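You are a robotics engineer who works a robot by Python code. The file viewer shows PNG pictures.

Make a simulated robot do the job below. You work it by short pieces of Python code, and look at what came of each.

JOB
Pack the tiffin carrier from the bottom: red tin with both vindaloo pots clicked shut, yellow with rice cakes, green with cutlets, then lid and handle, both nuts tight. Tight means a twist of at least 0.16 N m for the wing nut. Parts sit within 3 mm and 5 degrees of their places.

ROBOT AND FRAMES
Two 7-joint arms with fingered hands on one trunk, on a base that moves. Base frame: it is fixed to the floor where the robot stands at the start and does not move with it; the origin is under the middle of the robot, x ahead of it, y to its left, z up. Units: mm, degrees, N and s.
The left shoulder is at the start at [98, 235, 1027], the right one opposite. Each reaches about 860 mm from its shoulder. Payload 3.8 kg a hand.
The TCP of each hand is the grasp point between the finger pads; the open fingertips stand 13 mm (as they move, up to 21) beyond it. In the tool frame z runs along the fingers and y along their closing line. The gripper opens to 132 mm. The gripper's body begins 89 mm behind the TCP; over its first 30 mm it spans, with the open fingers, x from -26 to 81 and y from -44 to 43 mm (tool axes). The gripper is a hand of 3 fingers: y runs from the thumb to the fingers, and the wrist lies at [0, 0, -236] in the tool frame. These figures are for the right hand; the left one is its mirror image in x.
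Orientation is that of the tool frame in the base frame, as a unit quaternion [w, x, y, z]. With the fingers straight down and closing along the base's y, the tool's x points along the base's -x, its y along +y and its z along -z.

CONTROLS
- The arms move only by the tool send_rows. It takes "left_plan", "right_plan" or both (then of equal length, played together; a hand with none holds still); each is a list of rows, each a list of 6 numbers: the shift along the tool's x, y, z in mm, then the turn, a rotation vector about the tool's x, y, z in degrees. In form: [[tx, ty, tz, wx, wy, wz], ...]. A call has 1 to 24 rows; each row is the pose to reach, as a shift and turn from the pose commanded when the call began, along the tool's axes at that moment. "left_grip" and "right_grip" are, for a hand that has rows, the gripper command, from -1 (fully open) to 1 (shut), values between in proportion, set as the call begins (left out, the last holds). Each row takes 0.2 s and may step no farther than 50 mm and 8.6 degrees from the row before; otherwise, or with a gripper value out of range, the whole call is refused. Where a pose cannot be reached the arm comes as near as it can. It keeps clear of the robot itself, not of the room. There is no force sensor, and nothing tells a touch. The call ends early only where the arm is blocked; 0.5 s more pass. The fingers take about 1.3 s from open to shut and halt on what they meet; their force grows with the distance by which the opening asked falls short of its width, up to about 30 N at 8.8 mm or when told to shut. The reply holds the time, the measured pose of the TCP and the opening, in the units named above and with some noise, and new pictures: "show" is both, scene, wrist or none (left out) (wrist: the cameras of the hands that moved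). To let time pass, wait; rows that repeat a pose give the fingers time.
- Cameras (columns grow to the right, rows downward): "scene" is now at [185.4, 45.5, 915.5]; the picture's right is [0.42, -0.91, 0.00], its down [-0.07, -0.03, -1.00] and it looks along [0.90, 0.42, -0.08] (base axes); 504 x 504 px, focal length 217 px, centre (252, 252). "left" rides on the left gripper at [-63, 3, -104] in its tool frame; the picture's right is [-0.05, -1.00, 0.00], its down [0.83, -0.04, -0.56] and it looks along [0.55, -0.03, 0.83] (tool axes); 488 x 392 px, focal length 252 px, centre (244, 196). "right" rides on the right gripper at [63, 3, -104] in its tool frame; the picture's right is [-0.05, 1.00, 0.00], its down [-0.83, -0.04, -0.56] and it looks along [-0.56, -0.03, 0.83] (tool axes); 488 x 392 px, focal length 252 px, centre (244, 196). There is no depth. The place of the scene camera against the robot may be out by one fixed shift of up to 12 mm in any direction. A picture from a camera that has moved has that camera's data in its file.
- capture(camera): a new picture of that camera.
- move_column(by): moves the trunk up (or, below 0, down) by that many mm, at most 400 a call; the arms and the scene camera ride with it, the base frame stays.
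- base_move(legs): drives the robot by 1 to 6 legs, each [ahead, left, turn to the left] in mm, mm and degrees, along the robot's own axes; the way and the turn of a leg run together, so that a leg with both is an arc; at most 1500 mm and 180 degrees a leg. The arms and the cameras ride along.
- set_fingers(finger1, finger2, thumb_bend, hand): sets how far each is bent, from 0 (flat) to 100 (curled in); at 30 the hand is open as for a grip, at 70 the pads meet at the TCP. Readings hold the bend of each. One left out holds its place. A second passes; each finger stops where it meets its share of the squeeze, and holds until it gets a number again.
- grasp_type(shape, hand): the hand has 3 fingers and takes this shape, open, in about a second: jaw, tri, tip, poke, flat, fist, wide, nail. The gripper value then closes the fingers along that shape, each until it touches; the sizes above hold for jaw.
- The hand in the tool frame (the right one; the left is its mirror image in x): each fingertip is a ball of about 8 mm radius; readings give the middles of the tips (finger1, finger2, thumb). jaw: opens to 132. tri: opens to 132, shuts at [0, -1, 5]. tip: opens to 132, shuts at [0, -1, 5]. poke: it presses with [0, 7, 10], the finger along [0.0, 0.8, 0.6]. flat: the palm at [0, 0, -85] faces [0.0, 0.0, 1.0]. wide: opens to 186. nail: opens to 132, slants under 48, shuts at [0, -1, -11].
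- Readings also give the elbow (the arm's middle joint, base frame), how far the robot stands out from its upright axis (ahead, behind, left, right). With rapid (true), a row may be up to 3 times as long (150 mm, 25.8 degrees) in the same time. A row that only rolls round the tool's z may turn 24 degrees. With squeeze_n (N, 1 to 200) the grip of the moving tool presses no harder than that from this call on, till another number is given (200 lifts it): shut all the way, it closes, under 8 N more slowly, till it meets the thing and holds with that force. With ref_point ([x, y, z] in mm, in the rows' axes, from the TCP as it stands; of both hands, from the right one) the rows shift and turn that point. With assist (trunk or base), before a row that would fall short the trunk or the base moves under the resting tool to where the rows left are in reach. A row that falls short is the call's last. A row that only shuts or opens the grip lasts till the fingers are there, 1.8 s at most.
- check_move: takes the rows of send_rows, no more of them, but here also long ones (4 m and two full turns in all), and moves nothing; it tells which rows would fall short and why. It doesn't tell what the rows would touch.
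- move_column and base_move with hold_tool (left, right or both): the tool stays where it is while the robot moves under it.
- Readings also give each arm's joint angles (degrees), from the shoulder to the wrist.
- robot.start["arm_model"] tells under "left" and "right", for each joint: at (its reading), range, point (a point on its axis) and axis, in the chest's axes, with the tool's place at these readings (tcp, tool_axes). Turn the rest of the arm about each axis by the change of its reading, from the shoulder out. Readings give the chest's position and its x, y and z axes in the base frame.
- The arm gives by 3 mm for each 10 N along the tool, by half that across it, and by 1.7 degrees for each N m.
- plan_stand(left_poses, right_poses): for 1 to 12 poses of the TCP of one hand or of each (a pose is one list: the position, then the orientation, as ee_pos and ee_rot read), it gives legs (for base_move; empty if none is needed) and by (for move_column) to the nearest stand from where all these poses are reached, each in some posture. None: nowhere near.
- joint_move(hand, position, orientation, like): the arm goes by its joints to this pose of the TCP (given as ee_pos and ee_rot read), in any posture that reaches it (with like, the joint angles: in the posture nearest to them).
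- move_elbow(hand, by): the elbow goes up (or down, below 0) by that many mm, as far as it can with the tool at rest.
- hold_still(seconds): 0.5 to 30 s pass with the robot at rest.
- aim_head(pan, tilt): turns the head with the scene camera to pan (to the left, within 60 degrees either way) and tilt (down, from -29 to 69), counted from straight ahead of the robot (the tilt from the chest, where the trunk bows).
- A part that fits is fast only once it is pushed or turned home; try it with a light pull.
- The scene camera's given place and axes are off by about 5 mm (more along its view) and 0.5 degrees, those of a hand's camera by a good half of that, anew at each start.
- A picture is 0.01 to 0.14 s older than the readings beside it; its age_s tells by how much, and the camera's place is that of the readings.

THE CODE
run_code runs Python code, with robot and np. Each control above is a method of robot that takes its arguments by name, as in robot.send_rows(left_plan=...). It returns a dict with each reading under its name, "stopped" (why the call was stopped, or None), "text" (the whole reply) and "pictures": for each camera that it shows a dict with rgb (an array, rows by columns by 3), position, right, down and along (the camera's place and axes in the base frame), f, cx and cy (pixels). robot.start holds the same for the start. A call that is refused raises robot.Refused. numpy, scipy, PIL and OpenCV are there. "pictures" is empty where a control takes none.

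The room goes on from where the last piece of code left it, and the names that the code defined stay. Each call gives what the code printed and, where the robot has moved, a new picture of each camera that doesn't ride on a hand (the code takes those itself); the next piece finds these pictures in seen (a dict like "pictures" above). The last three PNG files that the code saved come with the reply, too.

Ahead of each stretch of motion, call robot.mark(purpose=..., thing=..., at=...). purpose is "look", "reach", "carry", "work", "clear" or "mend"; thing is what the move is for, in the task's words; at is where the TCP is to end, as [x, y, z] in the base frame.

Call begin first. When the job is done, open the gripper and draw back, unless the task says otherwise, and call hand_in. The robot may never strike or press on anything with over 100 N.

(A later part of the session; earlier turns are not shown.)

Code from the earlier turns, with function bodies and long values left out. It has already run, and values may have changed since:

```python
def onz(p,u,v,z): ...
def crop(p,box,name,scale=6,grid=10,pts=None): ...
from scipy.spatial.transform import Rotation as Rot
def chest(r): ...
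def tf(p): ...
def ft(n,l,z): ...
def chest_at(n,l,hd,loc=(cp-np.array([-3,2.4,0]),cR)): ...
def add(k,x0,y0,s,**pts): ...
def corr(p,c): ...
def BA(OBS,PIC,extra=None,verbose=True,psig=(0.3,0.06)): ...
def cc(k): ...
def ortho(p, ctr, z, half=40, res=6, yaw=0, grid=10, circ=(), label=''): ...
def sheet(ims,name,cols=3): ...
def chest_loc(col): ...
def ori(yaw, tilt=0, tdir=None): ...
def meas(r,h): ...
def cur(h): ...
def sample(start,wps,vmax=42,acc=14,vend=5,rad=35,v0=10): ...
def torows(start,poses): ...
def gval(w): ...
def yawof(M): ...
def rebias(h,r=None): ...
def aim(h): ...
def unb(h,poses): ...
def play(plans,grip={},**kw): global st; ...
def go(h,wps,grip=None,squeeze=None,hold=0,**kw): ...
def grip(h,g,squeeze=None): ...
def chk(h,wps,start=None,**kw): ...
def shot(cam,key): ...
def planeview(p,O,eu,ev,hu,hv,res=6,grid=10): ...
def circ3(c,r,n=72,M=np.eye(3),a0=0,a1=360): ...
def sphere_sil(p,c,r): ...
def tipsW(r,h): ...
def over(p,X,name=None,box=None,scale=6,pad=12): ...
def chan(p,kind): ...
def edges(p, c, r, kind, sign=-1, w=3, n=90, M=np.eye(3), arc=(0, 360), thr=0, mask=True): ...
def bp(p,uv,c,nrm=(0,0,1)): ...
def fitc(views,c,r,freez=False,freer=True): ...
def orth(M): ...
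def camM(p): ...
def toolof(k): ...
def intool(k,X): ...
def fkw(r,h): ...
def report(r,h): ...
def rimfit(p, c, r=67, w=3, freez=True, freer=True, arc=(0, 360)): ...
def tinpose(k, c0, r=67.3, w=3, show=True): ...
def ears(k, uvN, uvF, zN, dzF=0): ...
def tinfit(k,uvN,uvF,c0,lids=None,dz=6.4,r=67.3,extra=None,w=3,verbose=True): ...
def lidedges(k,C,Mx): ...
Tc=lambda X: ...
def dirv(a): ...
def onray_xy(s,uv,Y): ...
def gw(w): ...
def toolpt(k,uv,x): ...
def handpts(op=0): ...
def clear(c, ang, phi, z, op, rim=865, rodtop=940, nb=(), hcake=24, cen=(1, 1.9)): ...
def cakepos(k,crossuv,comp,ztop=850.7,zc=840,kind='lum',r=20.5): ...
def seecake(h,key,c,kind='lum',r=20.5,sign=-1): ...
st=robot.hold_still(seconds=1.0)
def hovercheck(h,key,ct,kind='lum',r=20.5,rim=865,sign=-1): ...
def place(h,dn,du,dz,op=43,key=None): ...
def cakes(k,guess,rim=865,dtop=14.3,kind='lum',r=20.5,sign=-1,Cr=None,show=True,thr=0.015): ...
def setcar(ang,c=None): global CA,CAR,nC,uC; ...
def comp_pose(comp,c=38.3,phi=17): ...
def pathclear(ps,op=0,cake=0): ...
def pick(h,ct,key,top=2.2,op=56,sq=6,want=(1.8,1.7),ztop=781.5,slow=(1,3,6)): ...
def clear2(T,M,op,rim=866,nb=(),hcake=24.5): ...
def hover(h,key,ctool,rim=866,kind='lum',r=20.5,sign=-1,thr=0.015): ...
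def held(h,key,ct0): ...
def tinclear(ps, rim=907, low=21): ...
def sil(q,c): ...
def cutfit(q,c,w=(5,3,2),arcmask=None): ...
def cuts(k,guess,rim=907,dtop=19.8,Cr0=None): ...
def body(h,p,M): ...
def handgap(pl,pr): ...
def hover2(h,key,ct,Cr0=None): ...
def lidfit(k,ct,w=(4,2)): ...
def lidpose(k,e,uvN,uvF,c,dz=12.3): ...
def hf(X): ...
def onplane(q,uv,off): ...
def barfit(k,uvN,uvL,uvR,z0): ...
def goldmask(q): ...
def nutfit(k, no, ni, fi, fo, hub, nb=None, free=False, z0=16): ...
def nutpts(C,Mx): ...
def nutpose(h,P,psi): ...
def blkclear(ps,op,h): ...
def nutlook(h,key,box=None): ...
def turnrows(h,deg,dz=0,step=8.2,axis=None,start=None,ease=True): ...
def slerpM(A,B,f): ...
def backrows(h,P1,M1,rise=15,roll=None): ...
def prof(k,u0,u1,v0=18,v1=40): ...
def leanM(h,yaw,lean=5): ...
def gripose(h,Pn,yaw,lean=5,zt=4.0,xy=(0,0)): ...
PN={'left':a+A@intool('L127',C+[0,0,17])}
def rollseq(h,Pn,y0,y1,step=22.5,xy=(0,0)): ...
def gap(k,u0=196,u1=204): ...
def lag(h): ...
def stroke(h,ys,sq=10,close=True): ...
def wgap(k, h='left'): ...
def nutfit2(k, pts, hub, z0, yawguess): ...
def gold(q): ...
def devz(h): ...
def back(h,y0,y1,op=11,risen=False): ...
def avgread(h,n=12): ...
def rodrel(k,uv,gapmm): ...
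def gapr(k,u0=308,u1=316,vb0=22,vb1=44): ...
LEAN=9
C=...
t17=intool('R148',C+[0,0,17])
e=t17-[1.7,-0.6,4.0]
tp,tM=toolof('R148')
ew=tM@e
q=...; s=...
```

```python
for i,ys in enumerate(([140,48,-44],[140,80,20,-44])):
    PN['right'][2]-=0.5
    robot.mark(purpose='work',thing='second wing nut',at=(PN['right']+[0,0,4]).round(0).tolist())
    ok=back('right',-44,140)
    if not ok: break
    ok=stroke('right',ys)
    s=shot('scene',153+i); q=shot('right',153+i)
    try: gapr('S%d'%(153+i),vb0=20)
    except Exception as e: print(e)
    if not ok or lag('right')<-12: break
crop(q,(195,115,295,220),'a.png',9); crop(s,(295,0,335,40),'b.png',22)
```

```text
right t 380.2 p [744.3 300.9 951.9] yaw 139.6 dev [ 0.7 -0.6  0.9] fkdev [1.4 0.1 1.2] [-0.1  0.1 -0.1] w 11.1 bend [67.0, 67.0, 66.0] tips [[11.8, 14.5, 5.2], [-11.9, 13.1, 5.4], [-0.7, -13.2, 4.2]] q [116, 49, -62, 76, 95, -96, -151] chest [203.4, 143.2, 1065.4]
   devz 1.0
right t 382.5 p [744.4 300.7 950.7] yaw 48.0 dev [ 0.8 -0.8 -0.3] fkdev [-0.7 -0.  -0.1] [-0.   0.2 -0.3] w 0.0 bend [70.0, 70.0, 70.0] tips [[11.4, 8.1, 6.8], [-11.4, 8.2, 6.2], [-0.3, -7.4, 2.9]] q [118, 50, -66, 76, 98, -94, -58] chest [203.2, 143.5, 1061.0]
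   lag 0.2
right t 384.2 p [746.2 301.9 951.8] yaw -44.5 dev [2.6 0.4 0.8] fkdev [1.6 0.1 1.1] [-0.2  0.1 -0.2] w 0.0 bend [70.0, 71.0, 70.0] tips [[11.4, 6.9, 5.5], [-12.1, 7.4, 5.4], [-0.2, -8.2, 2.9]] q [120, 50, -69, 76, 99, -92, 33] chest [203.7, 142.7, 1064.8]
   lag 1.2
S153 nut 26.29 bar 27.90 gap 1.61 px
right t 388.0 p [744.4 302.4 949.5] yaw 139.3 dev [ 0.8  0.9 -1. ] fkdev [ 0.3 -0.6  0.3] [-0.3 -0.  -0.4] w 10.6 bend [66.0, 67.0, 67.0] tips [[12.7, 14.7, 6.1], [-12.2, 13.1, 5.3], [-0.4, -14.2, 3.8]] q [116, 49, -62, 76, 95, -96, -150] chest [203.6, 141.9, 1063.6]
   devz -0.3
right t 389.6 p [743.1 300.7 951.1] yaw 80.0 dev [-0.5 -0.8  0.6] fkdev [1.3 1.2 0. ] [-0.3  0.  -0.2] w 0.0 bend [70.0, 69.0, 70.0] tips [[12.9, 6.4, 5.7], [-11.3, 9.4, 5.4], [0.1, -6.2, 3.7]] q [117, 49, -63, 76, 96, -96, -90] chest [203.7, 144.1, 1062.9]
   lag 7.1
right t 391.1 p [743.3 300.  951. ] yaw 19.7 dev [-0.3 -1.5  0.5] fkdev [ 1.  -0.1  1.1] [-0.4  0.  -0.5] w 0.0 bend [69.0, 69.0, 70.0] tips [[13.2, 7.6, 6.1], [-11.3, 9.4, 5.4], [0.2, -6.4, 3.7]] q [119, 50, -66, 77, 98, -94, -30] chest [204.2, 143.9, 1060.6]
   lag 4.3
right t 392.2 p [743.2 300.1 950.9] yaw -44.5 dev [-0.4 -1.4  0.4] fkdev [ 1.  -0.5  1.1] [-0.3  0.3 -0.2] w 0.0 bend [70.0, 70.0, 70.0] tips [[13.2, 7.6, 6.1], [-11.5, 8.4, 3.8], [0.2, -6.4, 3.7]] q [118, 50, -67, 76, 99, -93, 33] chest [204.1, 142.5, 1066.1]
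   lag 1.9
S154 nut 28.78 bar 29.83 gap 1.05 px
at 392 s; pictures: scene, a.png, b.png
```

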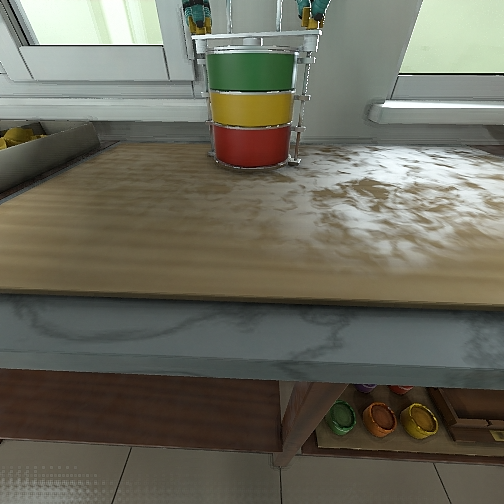

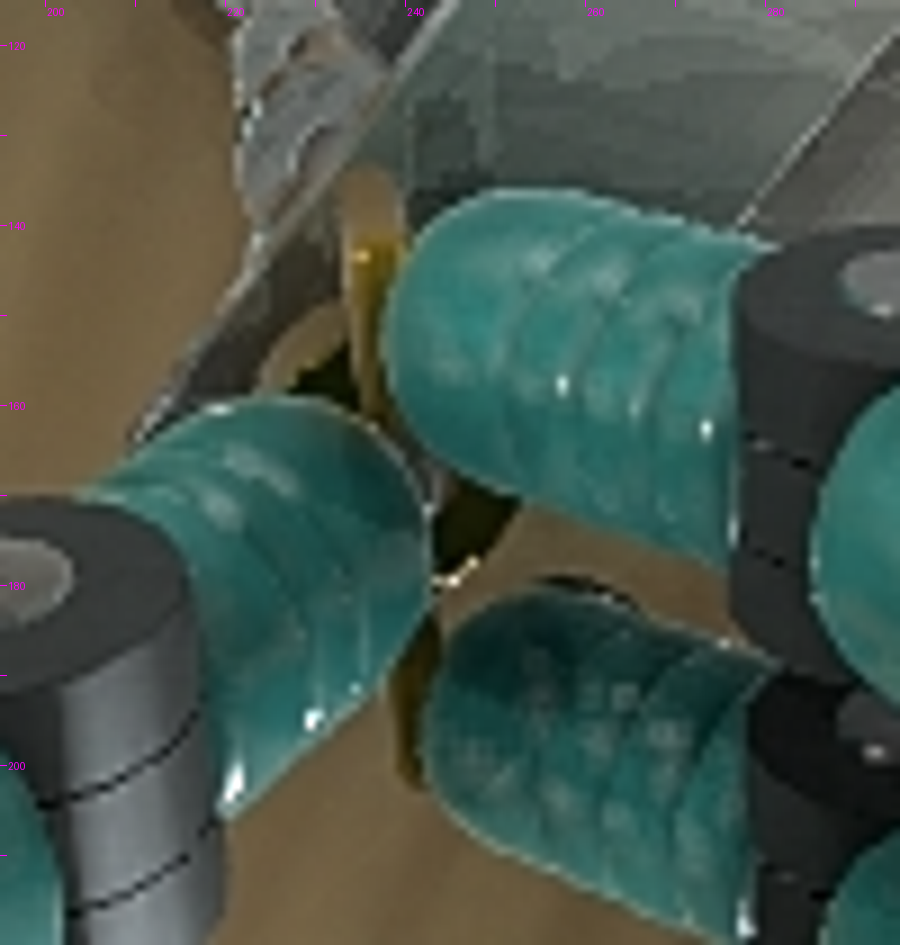

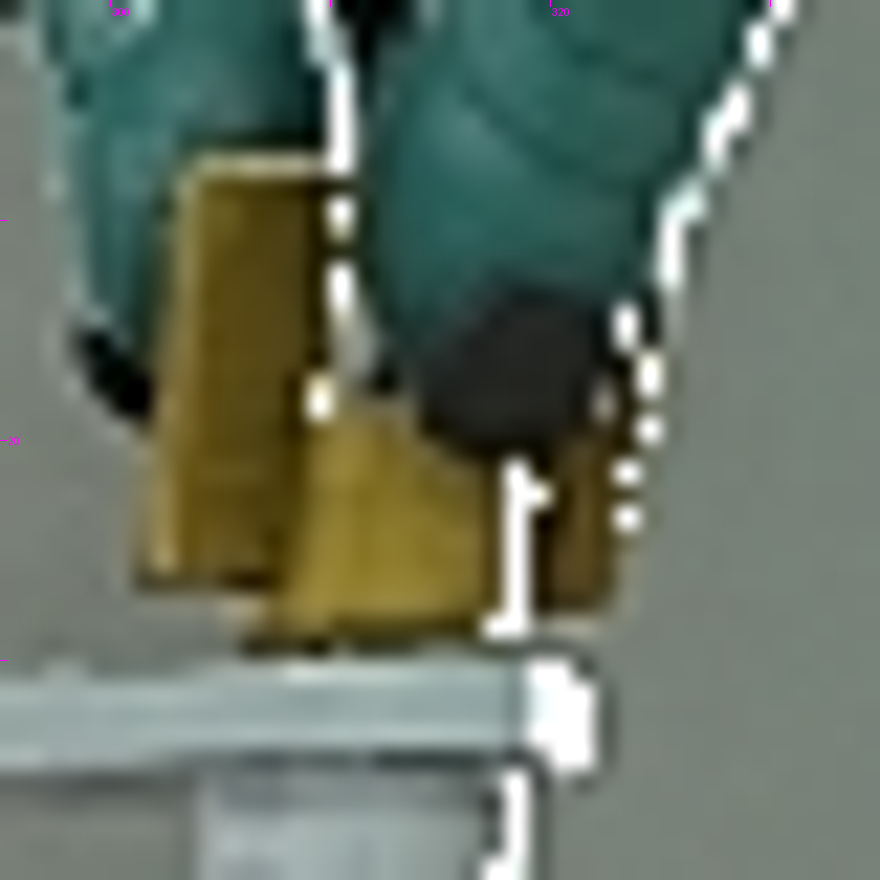

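```python
PN['right'][2]-=0.5
robot.mark(purpose='work',thing='second wing nut',at=(PN['right']+[0,0,4]).round(0).tolist())
ok=back('right',-44,140)
if ok: ok=stroke('right',[140,103,66,29,-8,-44])
report(st,'left')
s=shot('scene',155); q=shot('right',155)
try: gapr('S155',vb0=20)
except Exception as e: print(e)
crop(q,(195,115,295,220),'a.png',9); crop(s,(295,0,335,40),'b.png',22)
```

```text
right t 395.9 p [744.9 301.8 949.8] yaw 139.5 dev [ 1.3  0.3 -0.2] fkdev [ 1.5 -0.7  0.2] [-0.2  0.2 -0.1] w 9.0 bend [67.0, 67.0, 67.0] tips [[12.2, 12.1, 6.2], [-12.0, 12.7, 5.3], [0.7, -13.6, 3.8]] q [116, 49, -61, 76, 94, -96, -150] chest [203.5, 142.4, 1064.0]
   devz -0.0
right t 397.7 p [744.3 301.  950.5] yaw 102.9 dev [ 0.7 -0.5  0.5] fkdev [ 0.3 -1.2 -0.4] [-0.3 -0.  -0.1] w 0.0 bend [70.0, 70.0, 70.0] tips [[11.3, 8.3, 6.4], [-12.5, 8.2, 6.3], [0.8, -6.3, 3.8]] q [116, 49, -62, 77, 95, -96, -113] chest [203.4, 142.6, 1064.2]
   lag -0.2
right t 398.8 p [744.7 301.1 950.7] yaw 66.2 dev [ 1.1 -0.4  0.7] fkdev [ 0.9 -1.   1.2] [-0.3  0.3 -0.1] w 0.0 bend [70.0, 69.0, 71.0] tips [[11.3, 8.3, 6.4], [-12.1, 8.8, 5.3], [-0.1, -7.1, 3.5]] q [116, 49, -63, 76, 96, -96, -77] chest [203.1, 142.4, 1065.3]
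   lag 1.2
right t 399.7 p [744.1 300.  950.1] yaw 28.9 dev [ 0.5 -1.5  0.1] fkdev [ 2.5 -0.   0.6] [-0.3  0.3 -0.3] w 0.0 bend [70.0, 69.0, 71.0] tips [[11.3, 8.3, 6.4], [-12.1, 8.8, 5.3], [-0.1, -7.1, 3.5]] q [117, 49, -64, 76, 96, -95, -40] chest [204.3, 143.5, 1065.4]
   lag 1.2
right t 400.6 p [744.  299.9 950.2] yaw -8.1 dev [ 0.4 -1.6  0.2] fkdev [2.1 0.5 1.1] [-0.3  0.2  0.1] w 0.0 bend [70.0, 70.0, 71.0] tips [[11.3, 8.3, 6.4], [-11.7, 7.8, 5.7], [-0.1, -7.1, 3.5]] q [117, 50, -65, 76, 97, -94, -3] chest [204.4, 143.8, 1065.6]
   lag -1.2
right t 401.6 p [744.4 300.4 950.3] yaw -44.2 dev [ 0.8 -1.1  0.3] fkdev [0.8 1.7 1.3] [-0.3  0.4  0.1] w 0.0 bend [72.0, 68.0, 71.0] tips [[12.4, 5.7, 3.6], [-12.0, 10.2, 5.8], [0.2, -8.0, 4.4]] q [118, 50, -67, 76, 98, -93, 33] chest [203.7, 144.4, 1064.3]
   lag 10.6
left t 401.6 p [728.6 467.8 948.6] yaw -54.9 dev [-1.2 -0.3  0.1] fkdev [-0.2  0.6  0.1] [ 0.2 -0.1  0.2] w 1.4 bend [70.0, 71.0, 69.0] tips [[-12.1, 7.5, 6.5], [11.0, 5.5, 5.7], [1.0, -9.4, 3.4]] q [122, 33, -65, 41, -88, 101, -133] chest [203.7, 144.4, 1064.3]
S155 nut 26.70 bar 27.43 gap 0.73 px
at 402 s; pictures: scene, a.png, b.png
```

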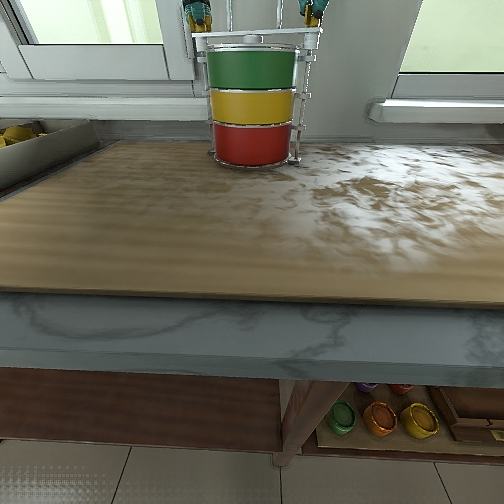

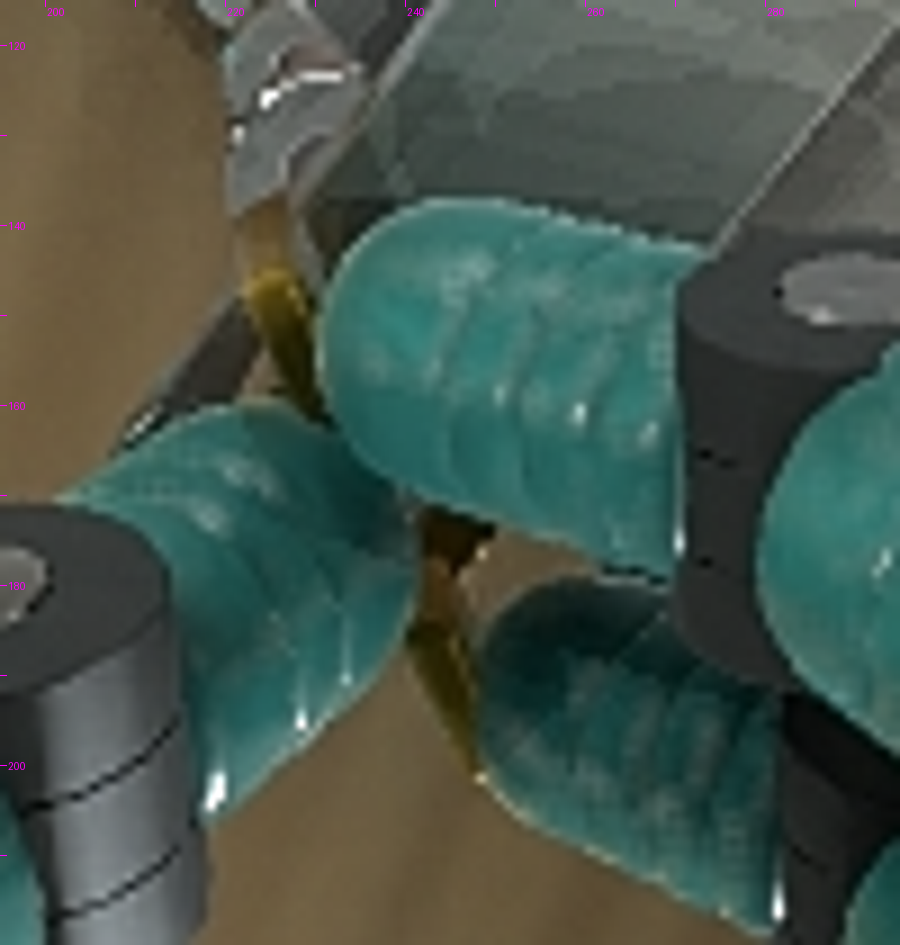

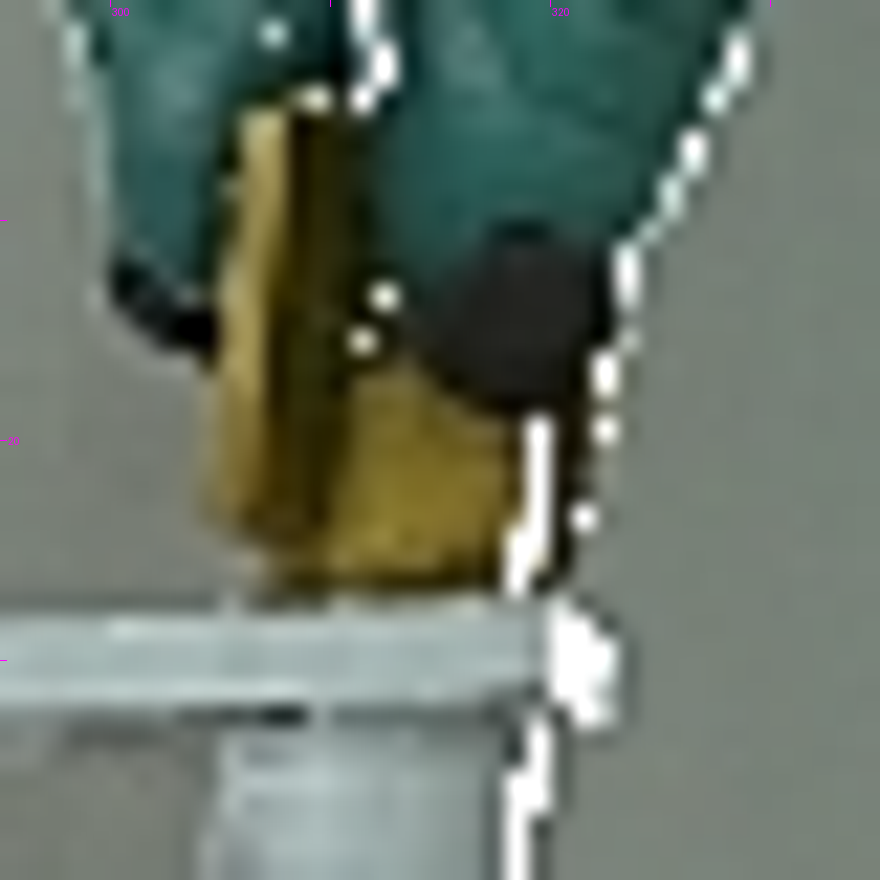

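```python
print(handgap([aim('left')],[gripose('right',PN['right'],y,LEAN) for y in (-44,-55,-65,-75,-85)]))
def twist(h):
    p,M=meas(st,h); a,A=aim(h); return round(float(-np.degrees(Rot.from_matrix(A.T@M).as_rotvec())[2]),2)
robot.mark(purpose='work',thing='second wing nut',at=(PN['right']+[0,0,4]).round(0).tolist())
play({'right':[gripose('right',PN['right'],y,LEAN) for y in (-49,-55,-60)]}); print('lag',lag('right'),'twist',twist('right'),'left',twist('left'))
s=shot('scene',156); q=shot('right',156)
crop(q,(195,115,295,220),'a.png',9); crop(s,(295,0,335,40),'b.png',22)
```

```text
[52, 39, 28, 18, 11]
right t 402.8 p [744.7 301.5 951.8] yaw -60.3 dev [1.1 0.  1.8] fkdev [2.  0.7 1.3] [-0.1  0.3 -0. ] w 0.0 bend [71.0, 67.0, 70.0] tips [[11.8, 5.4, 4.7], [-12.3, 13.1, 6.4], [0.2, -8.0, 4.4]] q [118, 50, -67, 76, 98, -93, 49] chest [203.9, 144.2, 1064.2]
lag 17.8 twist -0.1 left 0.17
at 403 s; pictures: scene, a.png, b.png
```

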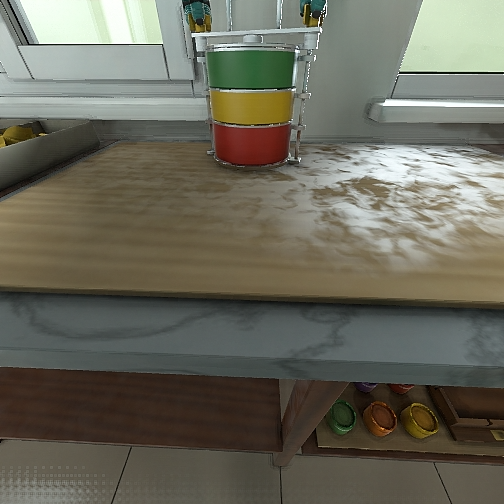

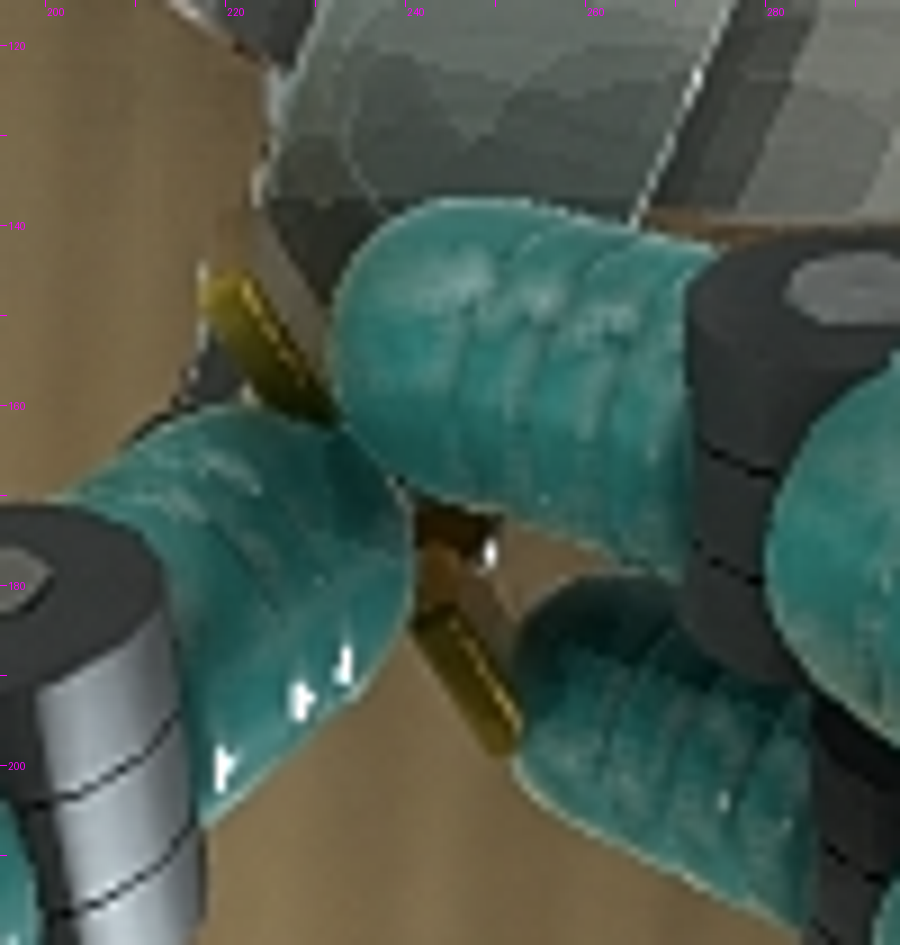

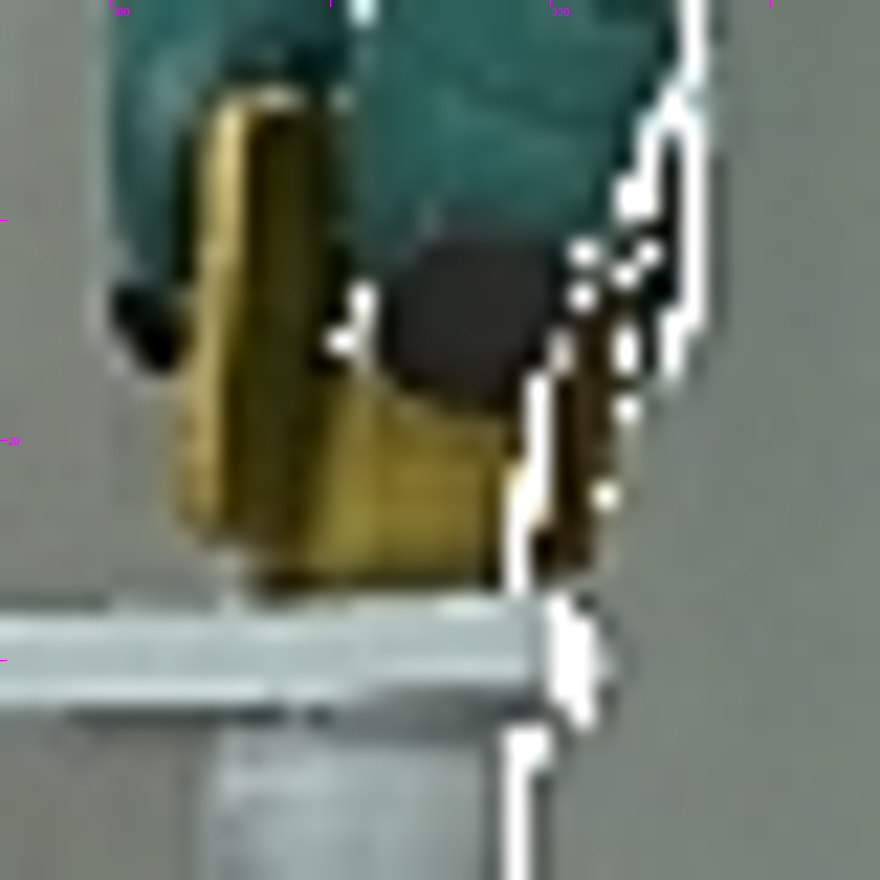

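```python
def wingfit(k,no,fo):
    # direction of the wing tops, from the two outer top ends
    tp,tM=toolof(k); z=(tp+tM@[0,0,3.5])[2]; a=np.array(onz(cc(k),no[0],no[1],z)).ravel(); b=np.array(onz(cc(k),fo[0],fo[1],z)).ravel()
    d=a-b; ang=np.degrees(np.arctan2(d[1],d[0])); print(k,'wings %.1f len %.1f'%((ang+90)%180-90,np.linalg.norm(d))); return ang
wingfit('R154',(235.9,141.5),(241.0,202.6)); wingfit('R155',(224.8,144.6),(248.6,201.8)); wingfit('R156',(219.6,145.8),(251.8,198.3))
play({'right':[gripose('right',PN['right'],y,LEAN) for y in (-60,-63,-66,-68,-68)]},{'right':1},squeeze_n=30); print('lag',lag('right'),'twist',twist('right'),'left',twist('left'))
s=shot('scene',157); q=shot('right',157)
crop(q,(195,115,295,220),'a.png',9); crop(s,(295,0,335,40),'b.png',22)
```

```text
R154 wings -43.6 len 31.8
R155 wings -27.0 len 32.1
R156 wings -34.1 len 31.2
right t 404.0 p [744.4 301.1 951.5] yaw -67.8 dev [ 0.8 -0.4  1.5] fkdev [1.7 0.4 1.1] [-0.4  0.2  0.4] w 0.0 bend [73.0, 68.0, 70.0] tips [[11.9, 1.6, 2.8], [-12.3, 11.5, 6.0], [0.2, -8.0, 4.4]] q [118, 50, -67, 76, 98, -94, 57] chest [204.2, 144.2, 1064.2]
lag 22.4 twist 0.31 left 0.18
at 404 s; pictures: scene, a.png, b.png
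```

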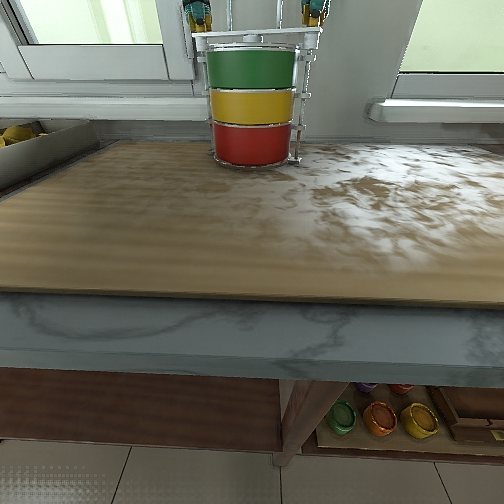

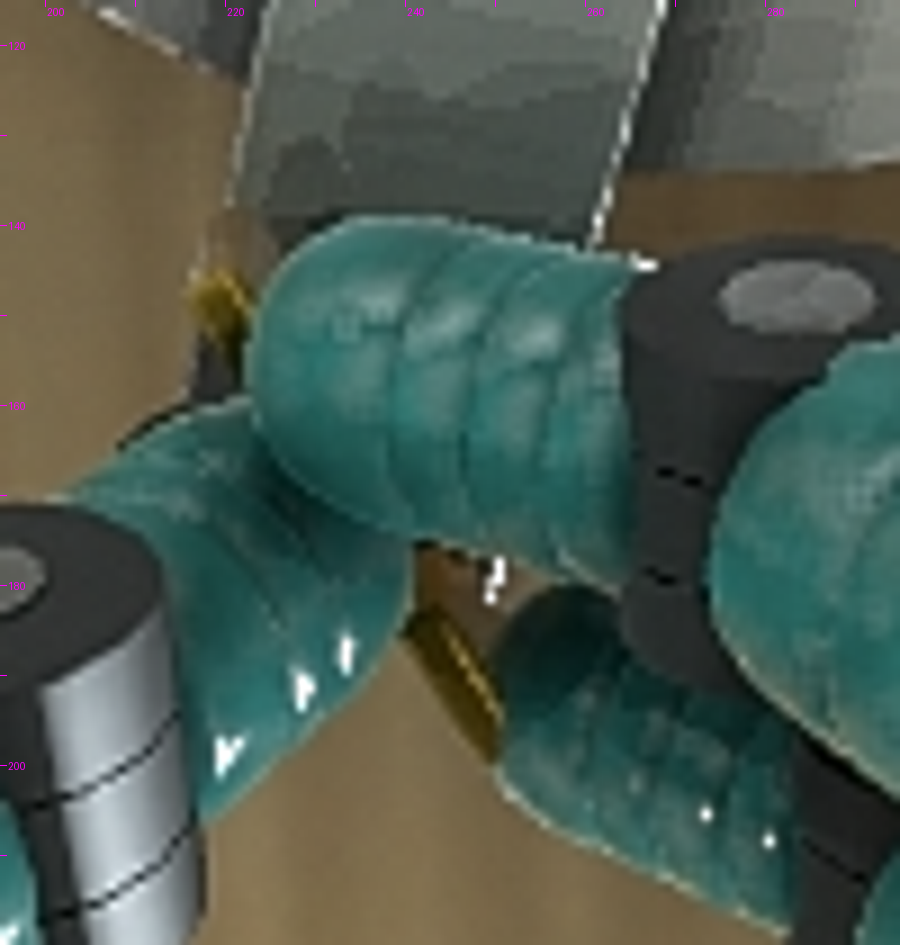

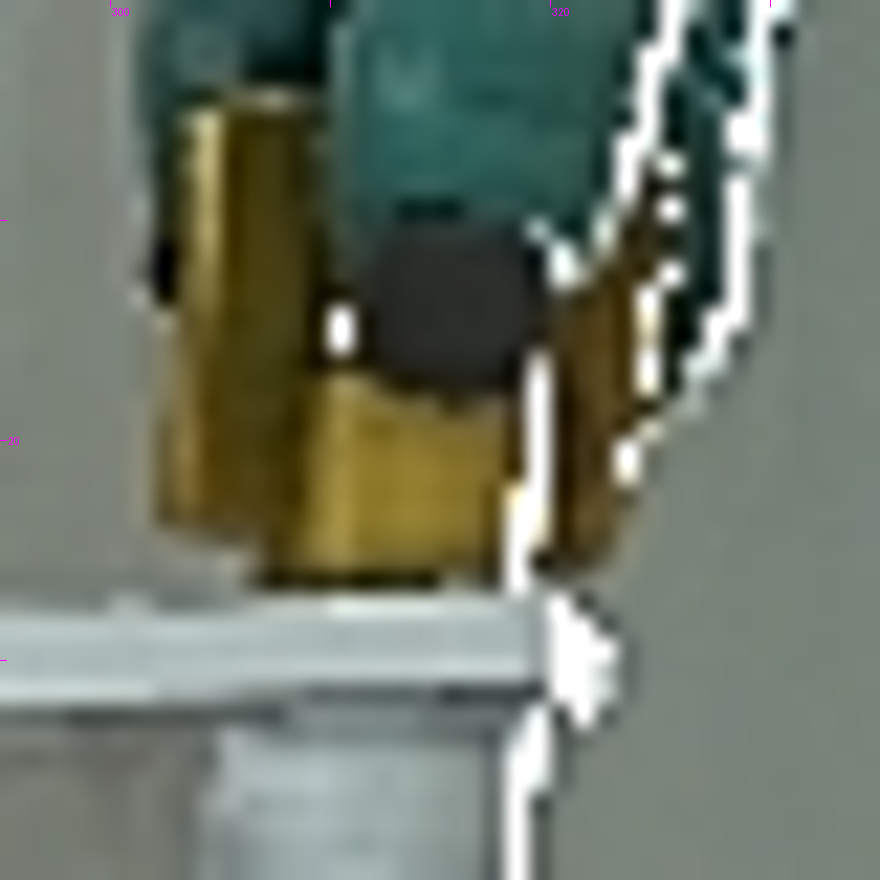

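```python
wingfit('R157',(218.6,146.2),(251.0,198.5))
play({'right':[gripose('right',PN['right'],y,LEAN) for y in (-71,-74,-75)]}); print('lag',lag('right'),'twist',twist('right'),'left',twist('left')); report(st,'left')
s=shot('scene',158); q=shot('right',158)
crop(q,(195,115,295,220),'a.png',9); crop(s,(295,0,335,40),'b.png',22); ql=shot('left',158); crop(ql,(190,110,300,230),'c.png',6)
```

```text
R157 wings -41.4 len 31.0
right t 405.1 p [744.5 300.5 950.9] yaw -74.5 dev [ 0.9 -1.   0.9] fkdev [ 0.8 -0.6  1.2] [-0.4  0.2  0.6] w 0.0 bend [74.0, 67.0, 70.0] tips [[11.3, -0.1, 1.5], [-11.2, 12.1, 5.6], [0.6, -9.4, 3.7]] q [118, 50, -67, 76, 98, -94, 64] chest [204.1, 143.9, 1064.2]
lag 26.9 twist 0.54 left 0.12
left t 405.1 p [729.5 466.3 947.9] yaw -55.0 dev [-0.3 -1.8 -0.6] fkdev [ 0.6 -0.  -0.2] [ 0.2 -0.1  0.1] w 1.4 bend [70.0, 71.0, 69.0] tips [[-12.1, 7.5, 6.5], [11.0, 5.5, 5.7], [1.0, -9.4, 3.4]] q [122, 33, -65, 41, -88, 101, -133] chest [204.1, 143.9, 1064.2]
at 405 s; pictures: scene, a.png, b.png, c.png
```

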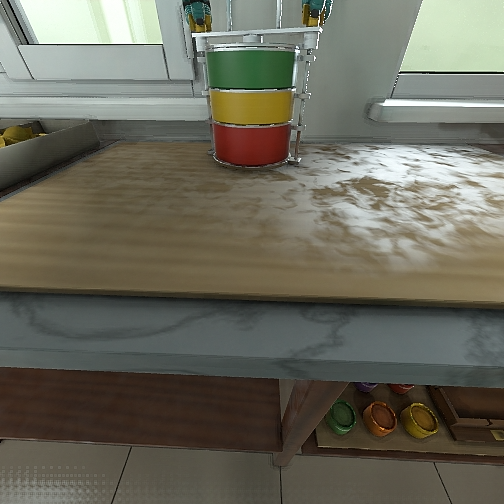

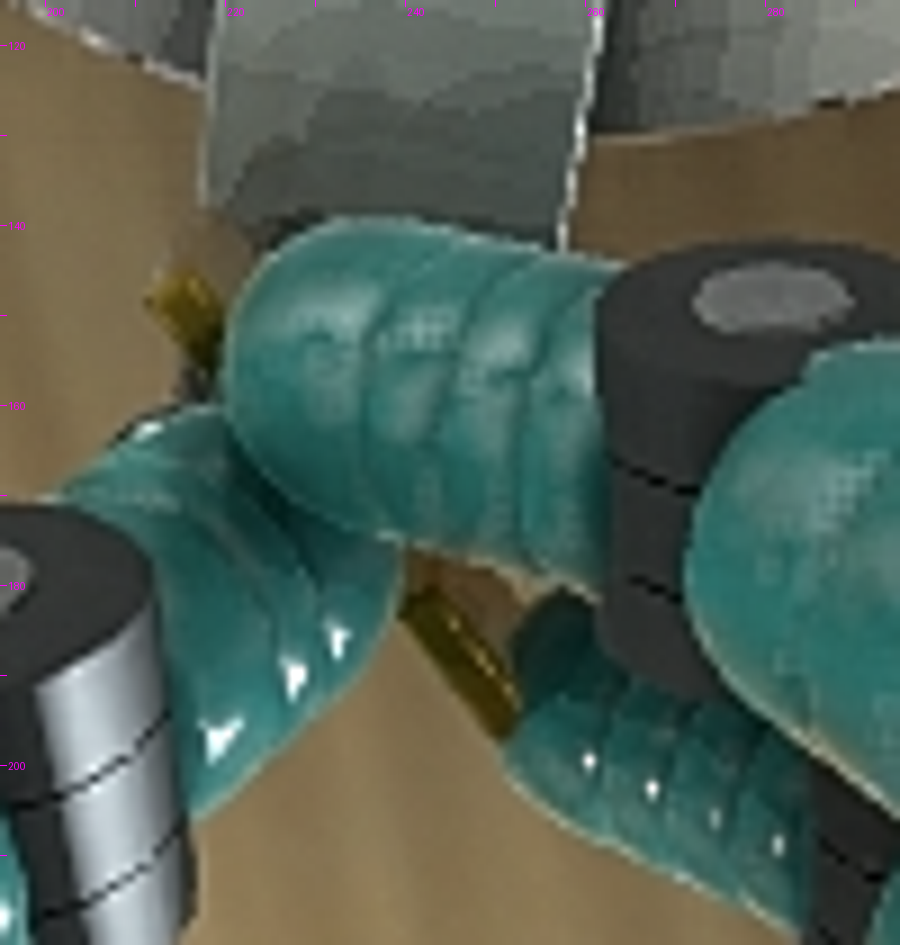

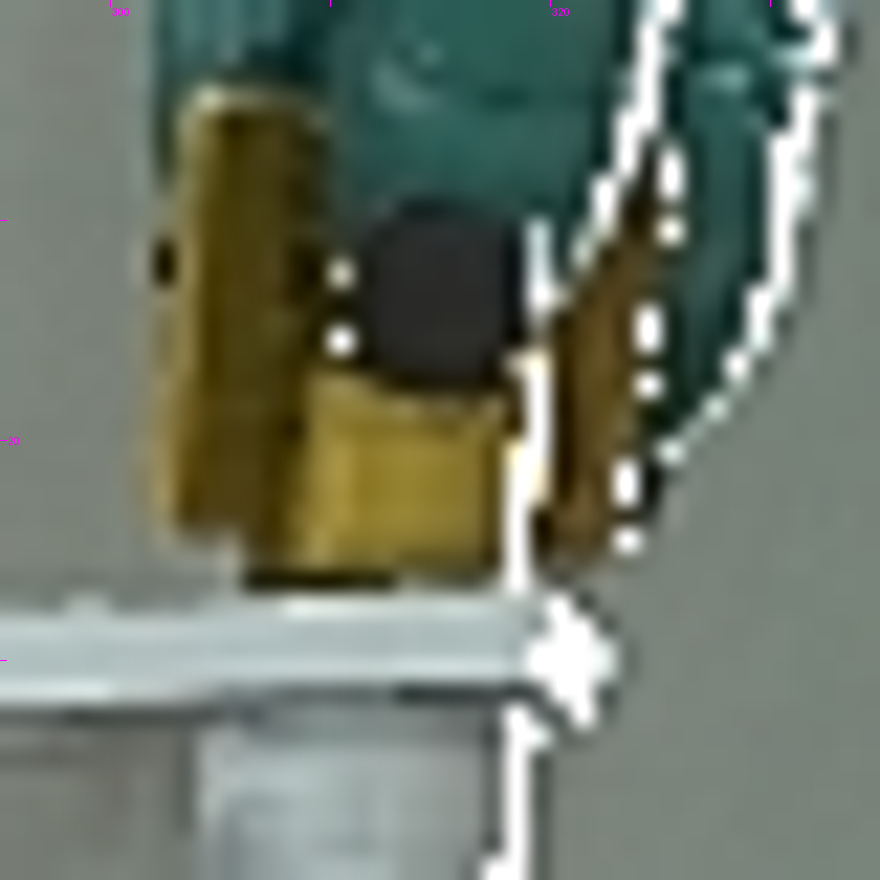

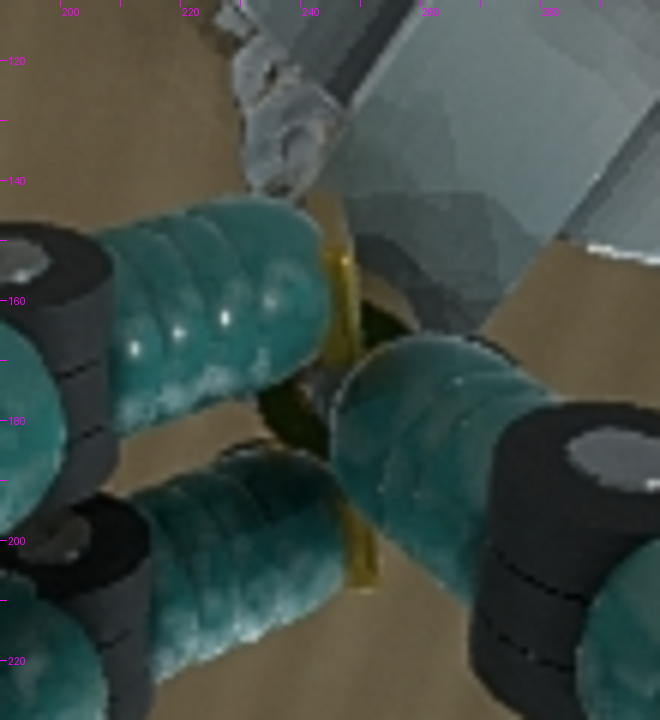

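```python
wingfit('R158',(213.9,146.7),(252.5,196.3)); wingfit('L158',(247.0,151.0),(250.3,207.8)); wingfit('L143',(243.2,150.2),(248.6,207.6))
R_=[gripose('right',PN['right'],y,LEAN) for y in (-69,-60,-52,-47,-47,-47,-47)]
L_=[gripose('left',PN['left'],y,6) for y in (-55,-56,-60,-65,-70,-74,-76)]
print(handgap(L_,R_))
robot.mark(purpose='work',thing='first wing nut',at=L_[-1][0].round(0).tolist())
play({'right':R_,'left':L_},{'left':1},squeeze_n=30); print('lag',lag('left'),lag('right'),'twist L',twist('left'),'R',twist('right'))
s=shot('scene',159); q=shot('right',159); ql=shot('left',159)
crop(q,(195,115,295,220),'a.png',9); crop(s,(175,0,335,50),'b.png',7); crop(ql,(195,115,295,220),'c.png',9)
```

```text
R158 wings -41.9 len 31.3
L158 wings -48.6 len 31.2
L143 wings -46.9 len 31.6
[24, 32, 37, 37, 32, 28, 26]
right t 407.0 p [742.3 301.7 951. ] yaw -47.6 dev [-1.3  0.2  1. ] fkdev [-0.7 -0.3  2.5] [-0.   0.9 -0.2] w 0.0 bend [72.0, 71.0, 70.0] tips [[12.0, 4.2, 4.1], [-12.1, 7.0, 3.9], [0.6, -9.4, 3.7]] q [117, 50, -66, 76, 98, -94, 36] chest [203.1, 141.6, 1068.4]
left t 407.0 p [729.  466.8 948.2] yaw -74.7 dev [-0.8 -1.3 -0.3] fkdev [ 0.7 -2.   1.8] [0.2 0.1 1.3] w 0.8 bend [67.0, 73.0, 69.0] tips [[-11.5, 11.7, 6.5], [12.7, 0.8, 4.3], [1.0, -9.4, 3.4]] q [122, 32, -65, 41, -88, 101, -153] chest [203.1, 141.6, 1068.4]
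lag 24.4 6.7 twist L 1.29 R -0.39
at 407 s; pictures: scene, a.png, b.png, c.png
```

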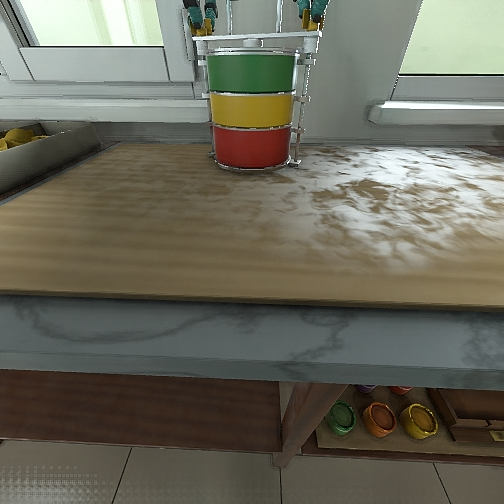

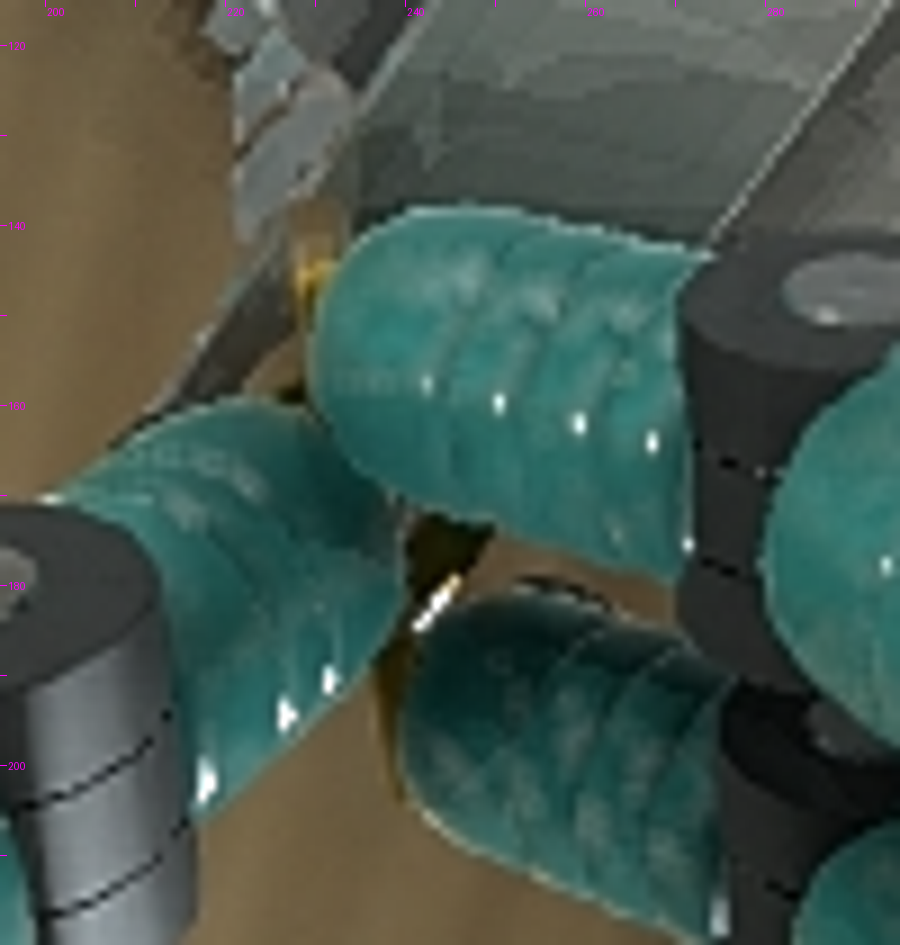

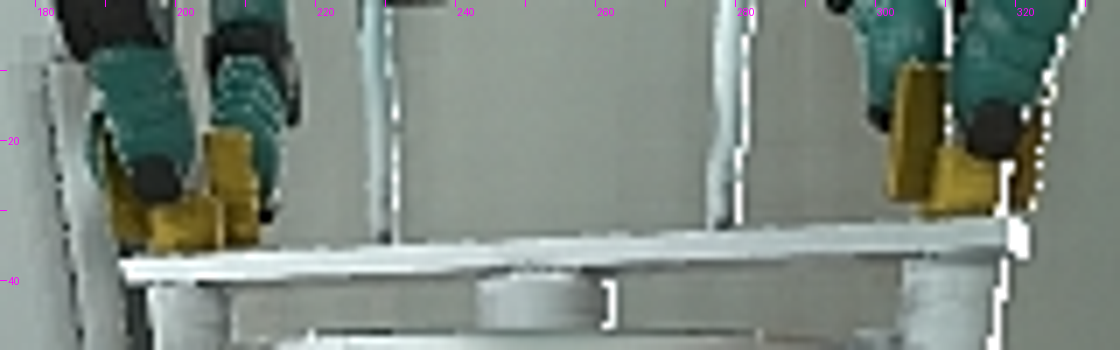

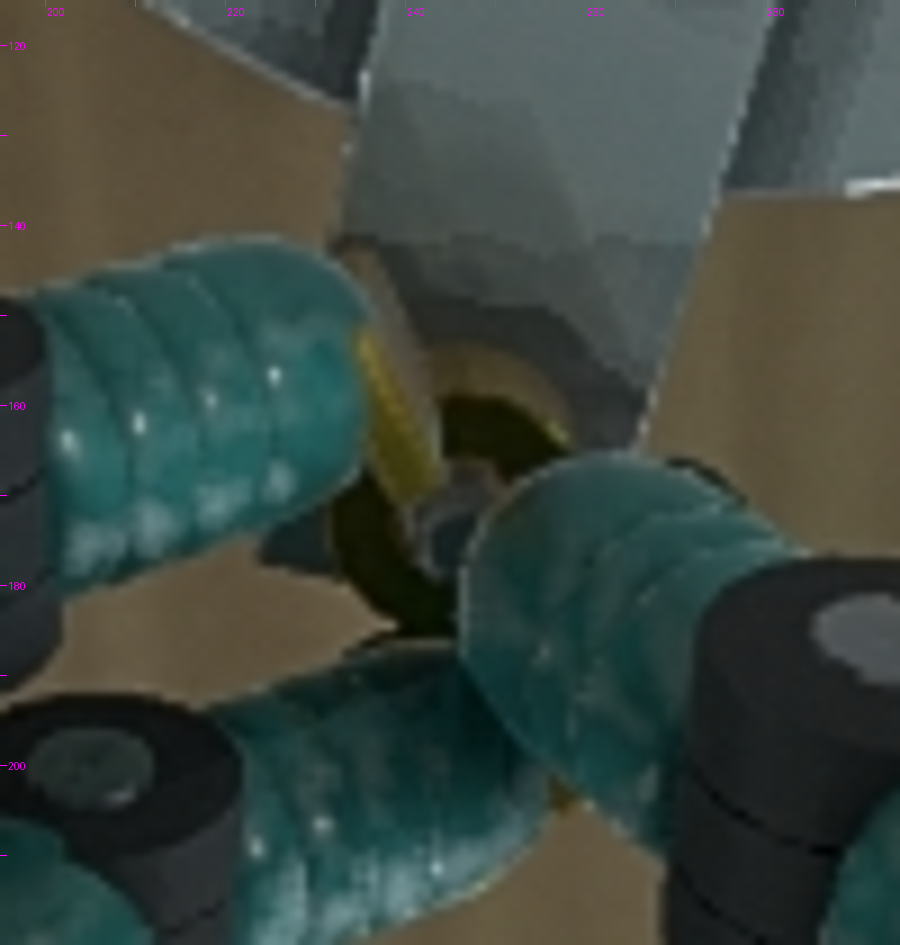

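```python
wingfit('L159',(234.3,150.9),(258.2,204.8)); wingfit('R159',(230.8,143.5),(238.0,204.0))
aL,AL=aim('left'); aR,AR=aim('right')
L_=[(aL,AL)]+[(aL+[0,0,z]+dirv(96)*o,AL) for z,o in ((2,0),(10,.5),(24,3),(38,7))]
R_=[(aR,AR)]+[(aR+[0,0,z]+dirv(276)*o,AR) for z,o in ((2,0),(10,.5),(24,3),(38,7))]
print(blkclear(L_,-6,'left'),blkclear(R_,-8,'right'),handgap(L_,R_))
robot.mark(purpose='clear',thing='wing nuts',at=L_[-1][0].round(0).tolist())
play({'left':L_,'right':R_},{'left':gw(24),'right':gw(20)})
s=shot('scene',160); q=shot('right',160); ql=shot('left',160)
crop(q,(185,85,305,205),'a.png',8); crop(s,(170,0,340,180),'b.png',6); crop(ql,(185,85,305,205),'c.png',8)
```

```text
L159 wings -49.8 len 31.7
R159 wings -45.3 len 31.5
[34, 33, 32, 34, 39] [11, 11, 11, 16, 27] [26, 26, 27, 31, 38]
left t 409.3 p [728.7 474.7 986.6] yaw -76.0 dev [-0.3 -0.4  0.1] fkdev [ 0.3 -1.2  0.3] [0.1 0.2 0.1] w 24.4 bend [63.0, 63.0, 63.0] tips [[-12.2, 20.3, 5.7], [12.2, 18.9, 5.2], [-0.2, -21.1, 3.8]] q [126, 31, -65, 34, -88, 104, -159] chest [203.6, 141.6, 1068.3]
right t 409.3 p [743.8 293.7 987.1] yaw -47.5 dev [-0.6 -0.8 -0.9] fkdev [ 1.2 -1.8 -1.4] [-0.1  0.4 -0.1] w 20.7 bend [64.0, 64.0, 64.0] tips [[11.7, 18.1, 5.2], [-11.7, 18.6, 5.2], [-0.6, -18.5, 2.8]] q [120, 50, -64, 75, 99, -97, 36] chest [203.6, 141.6, 1068.3]
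at 409 s; pictures: scene, a.png, b.png, c.png
```

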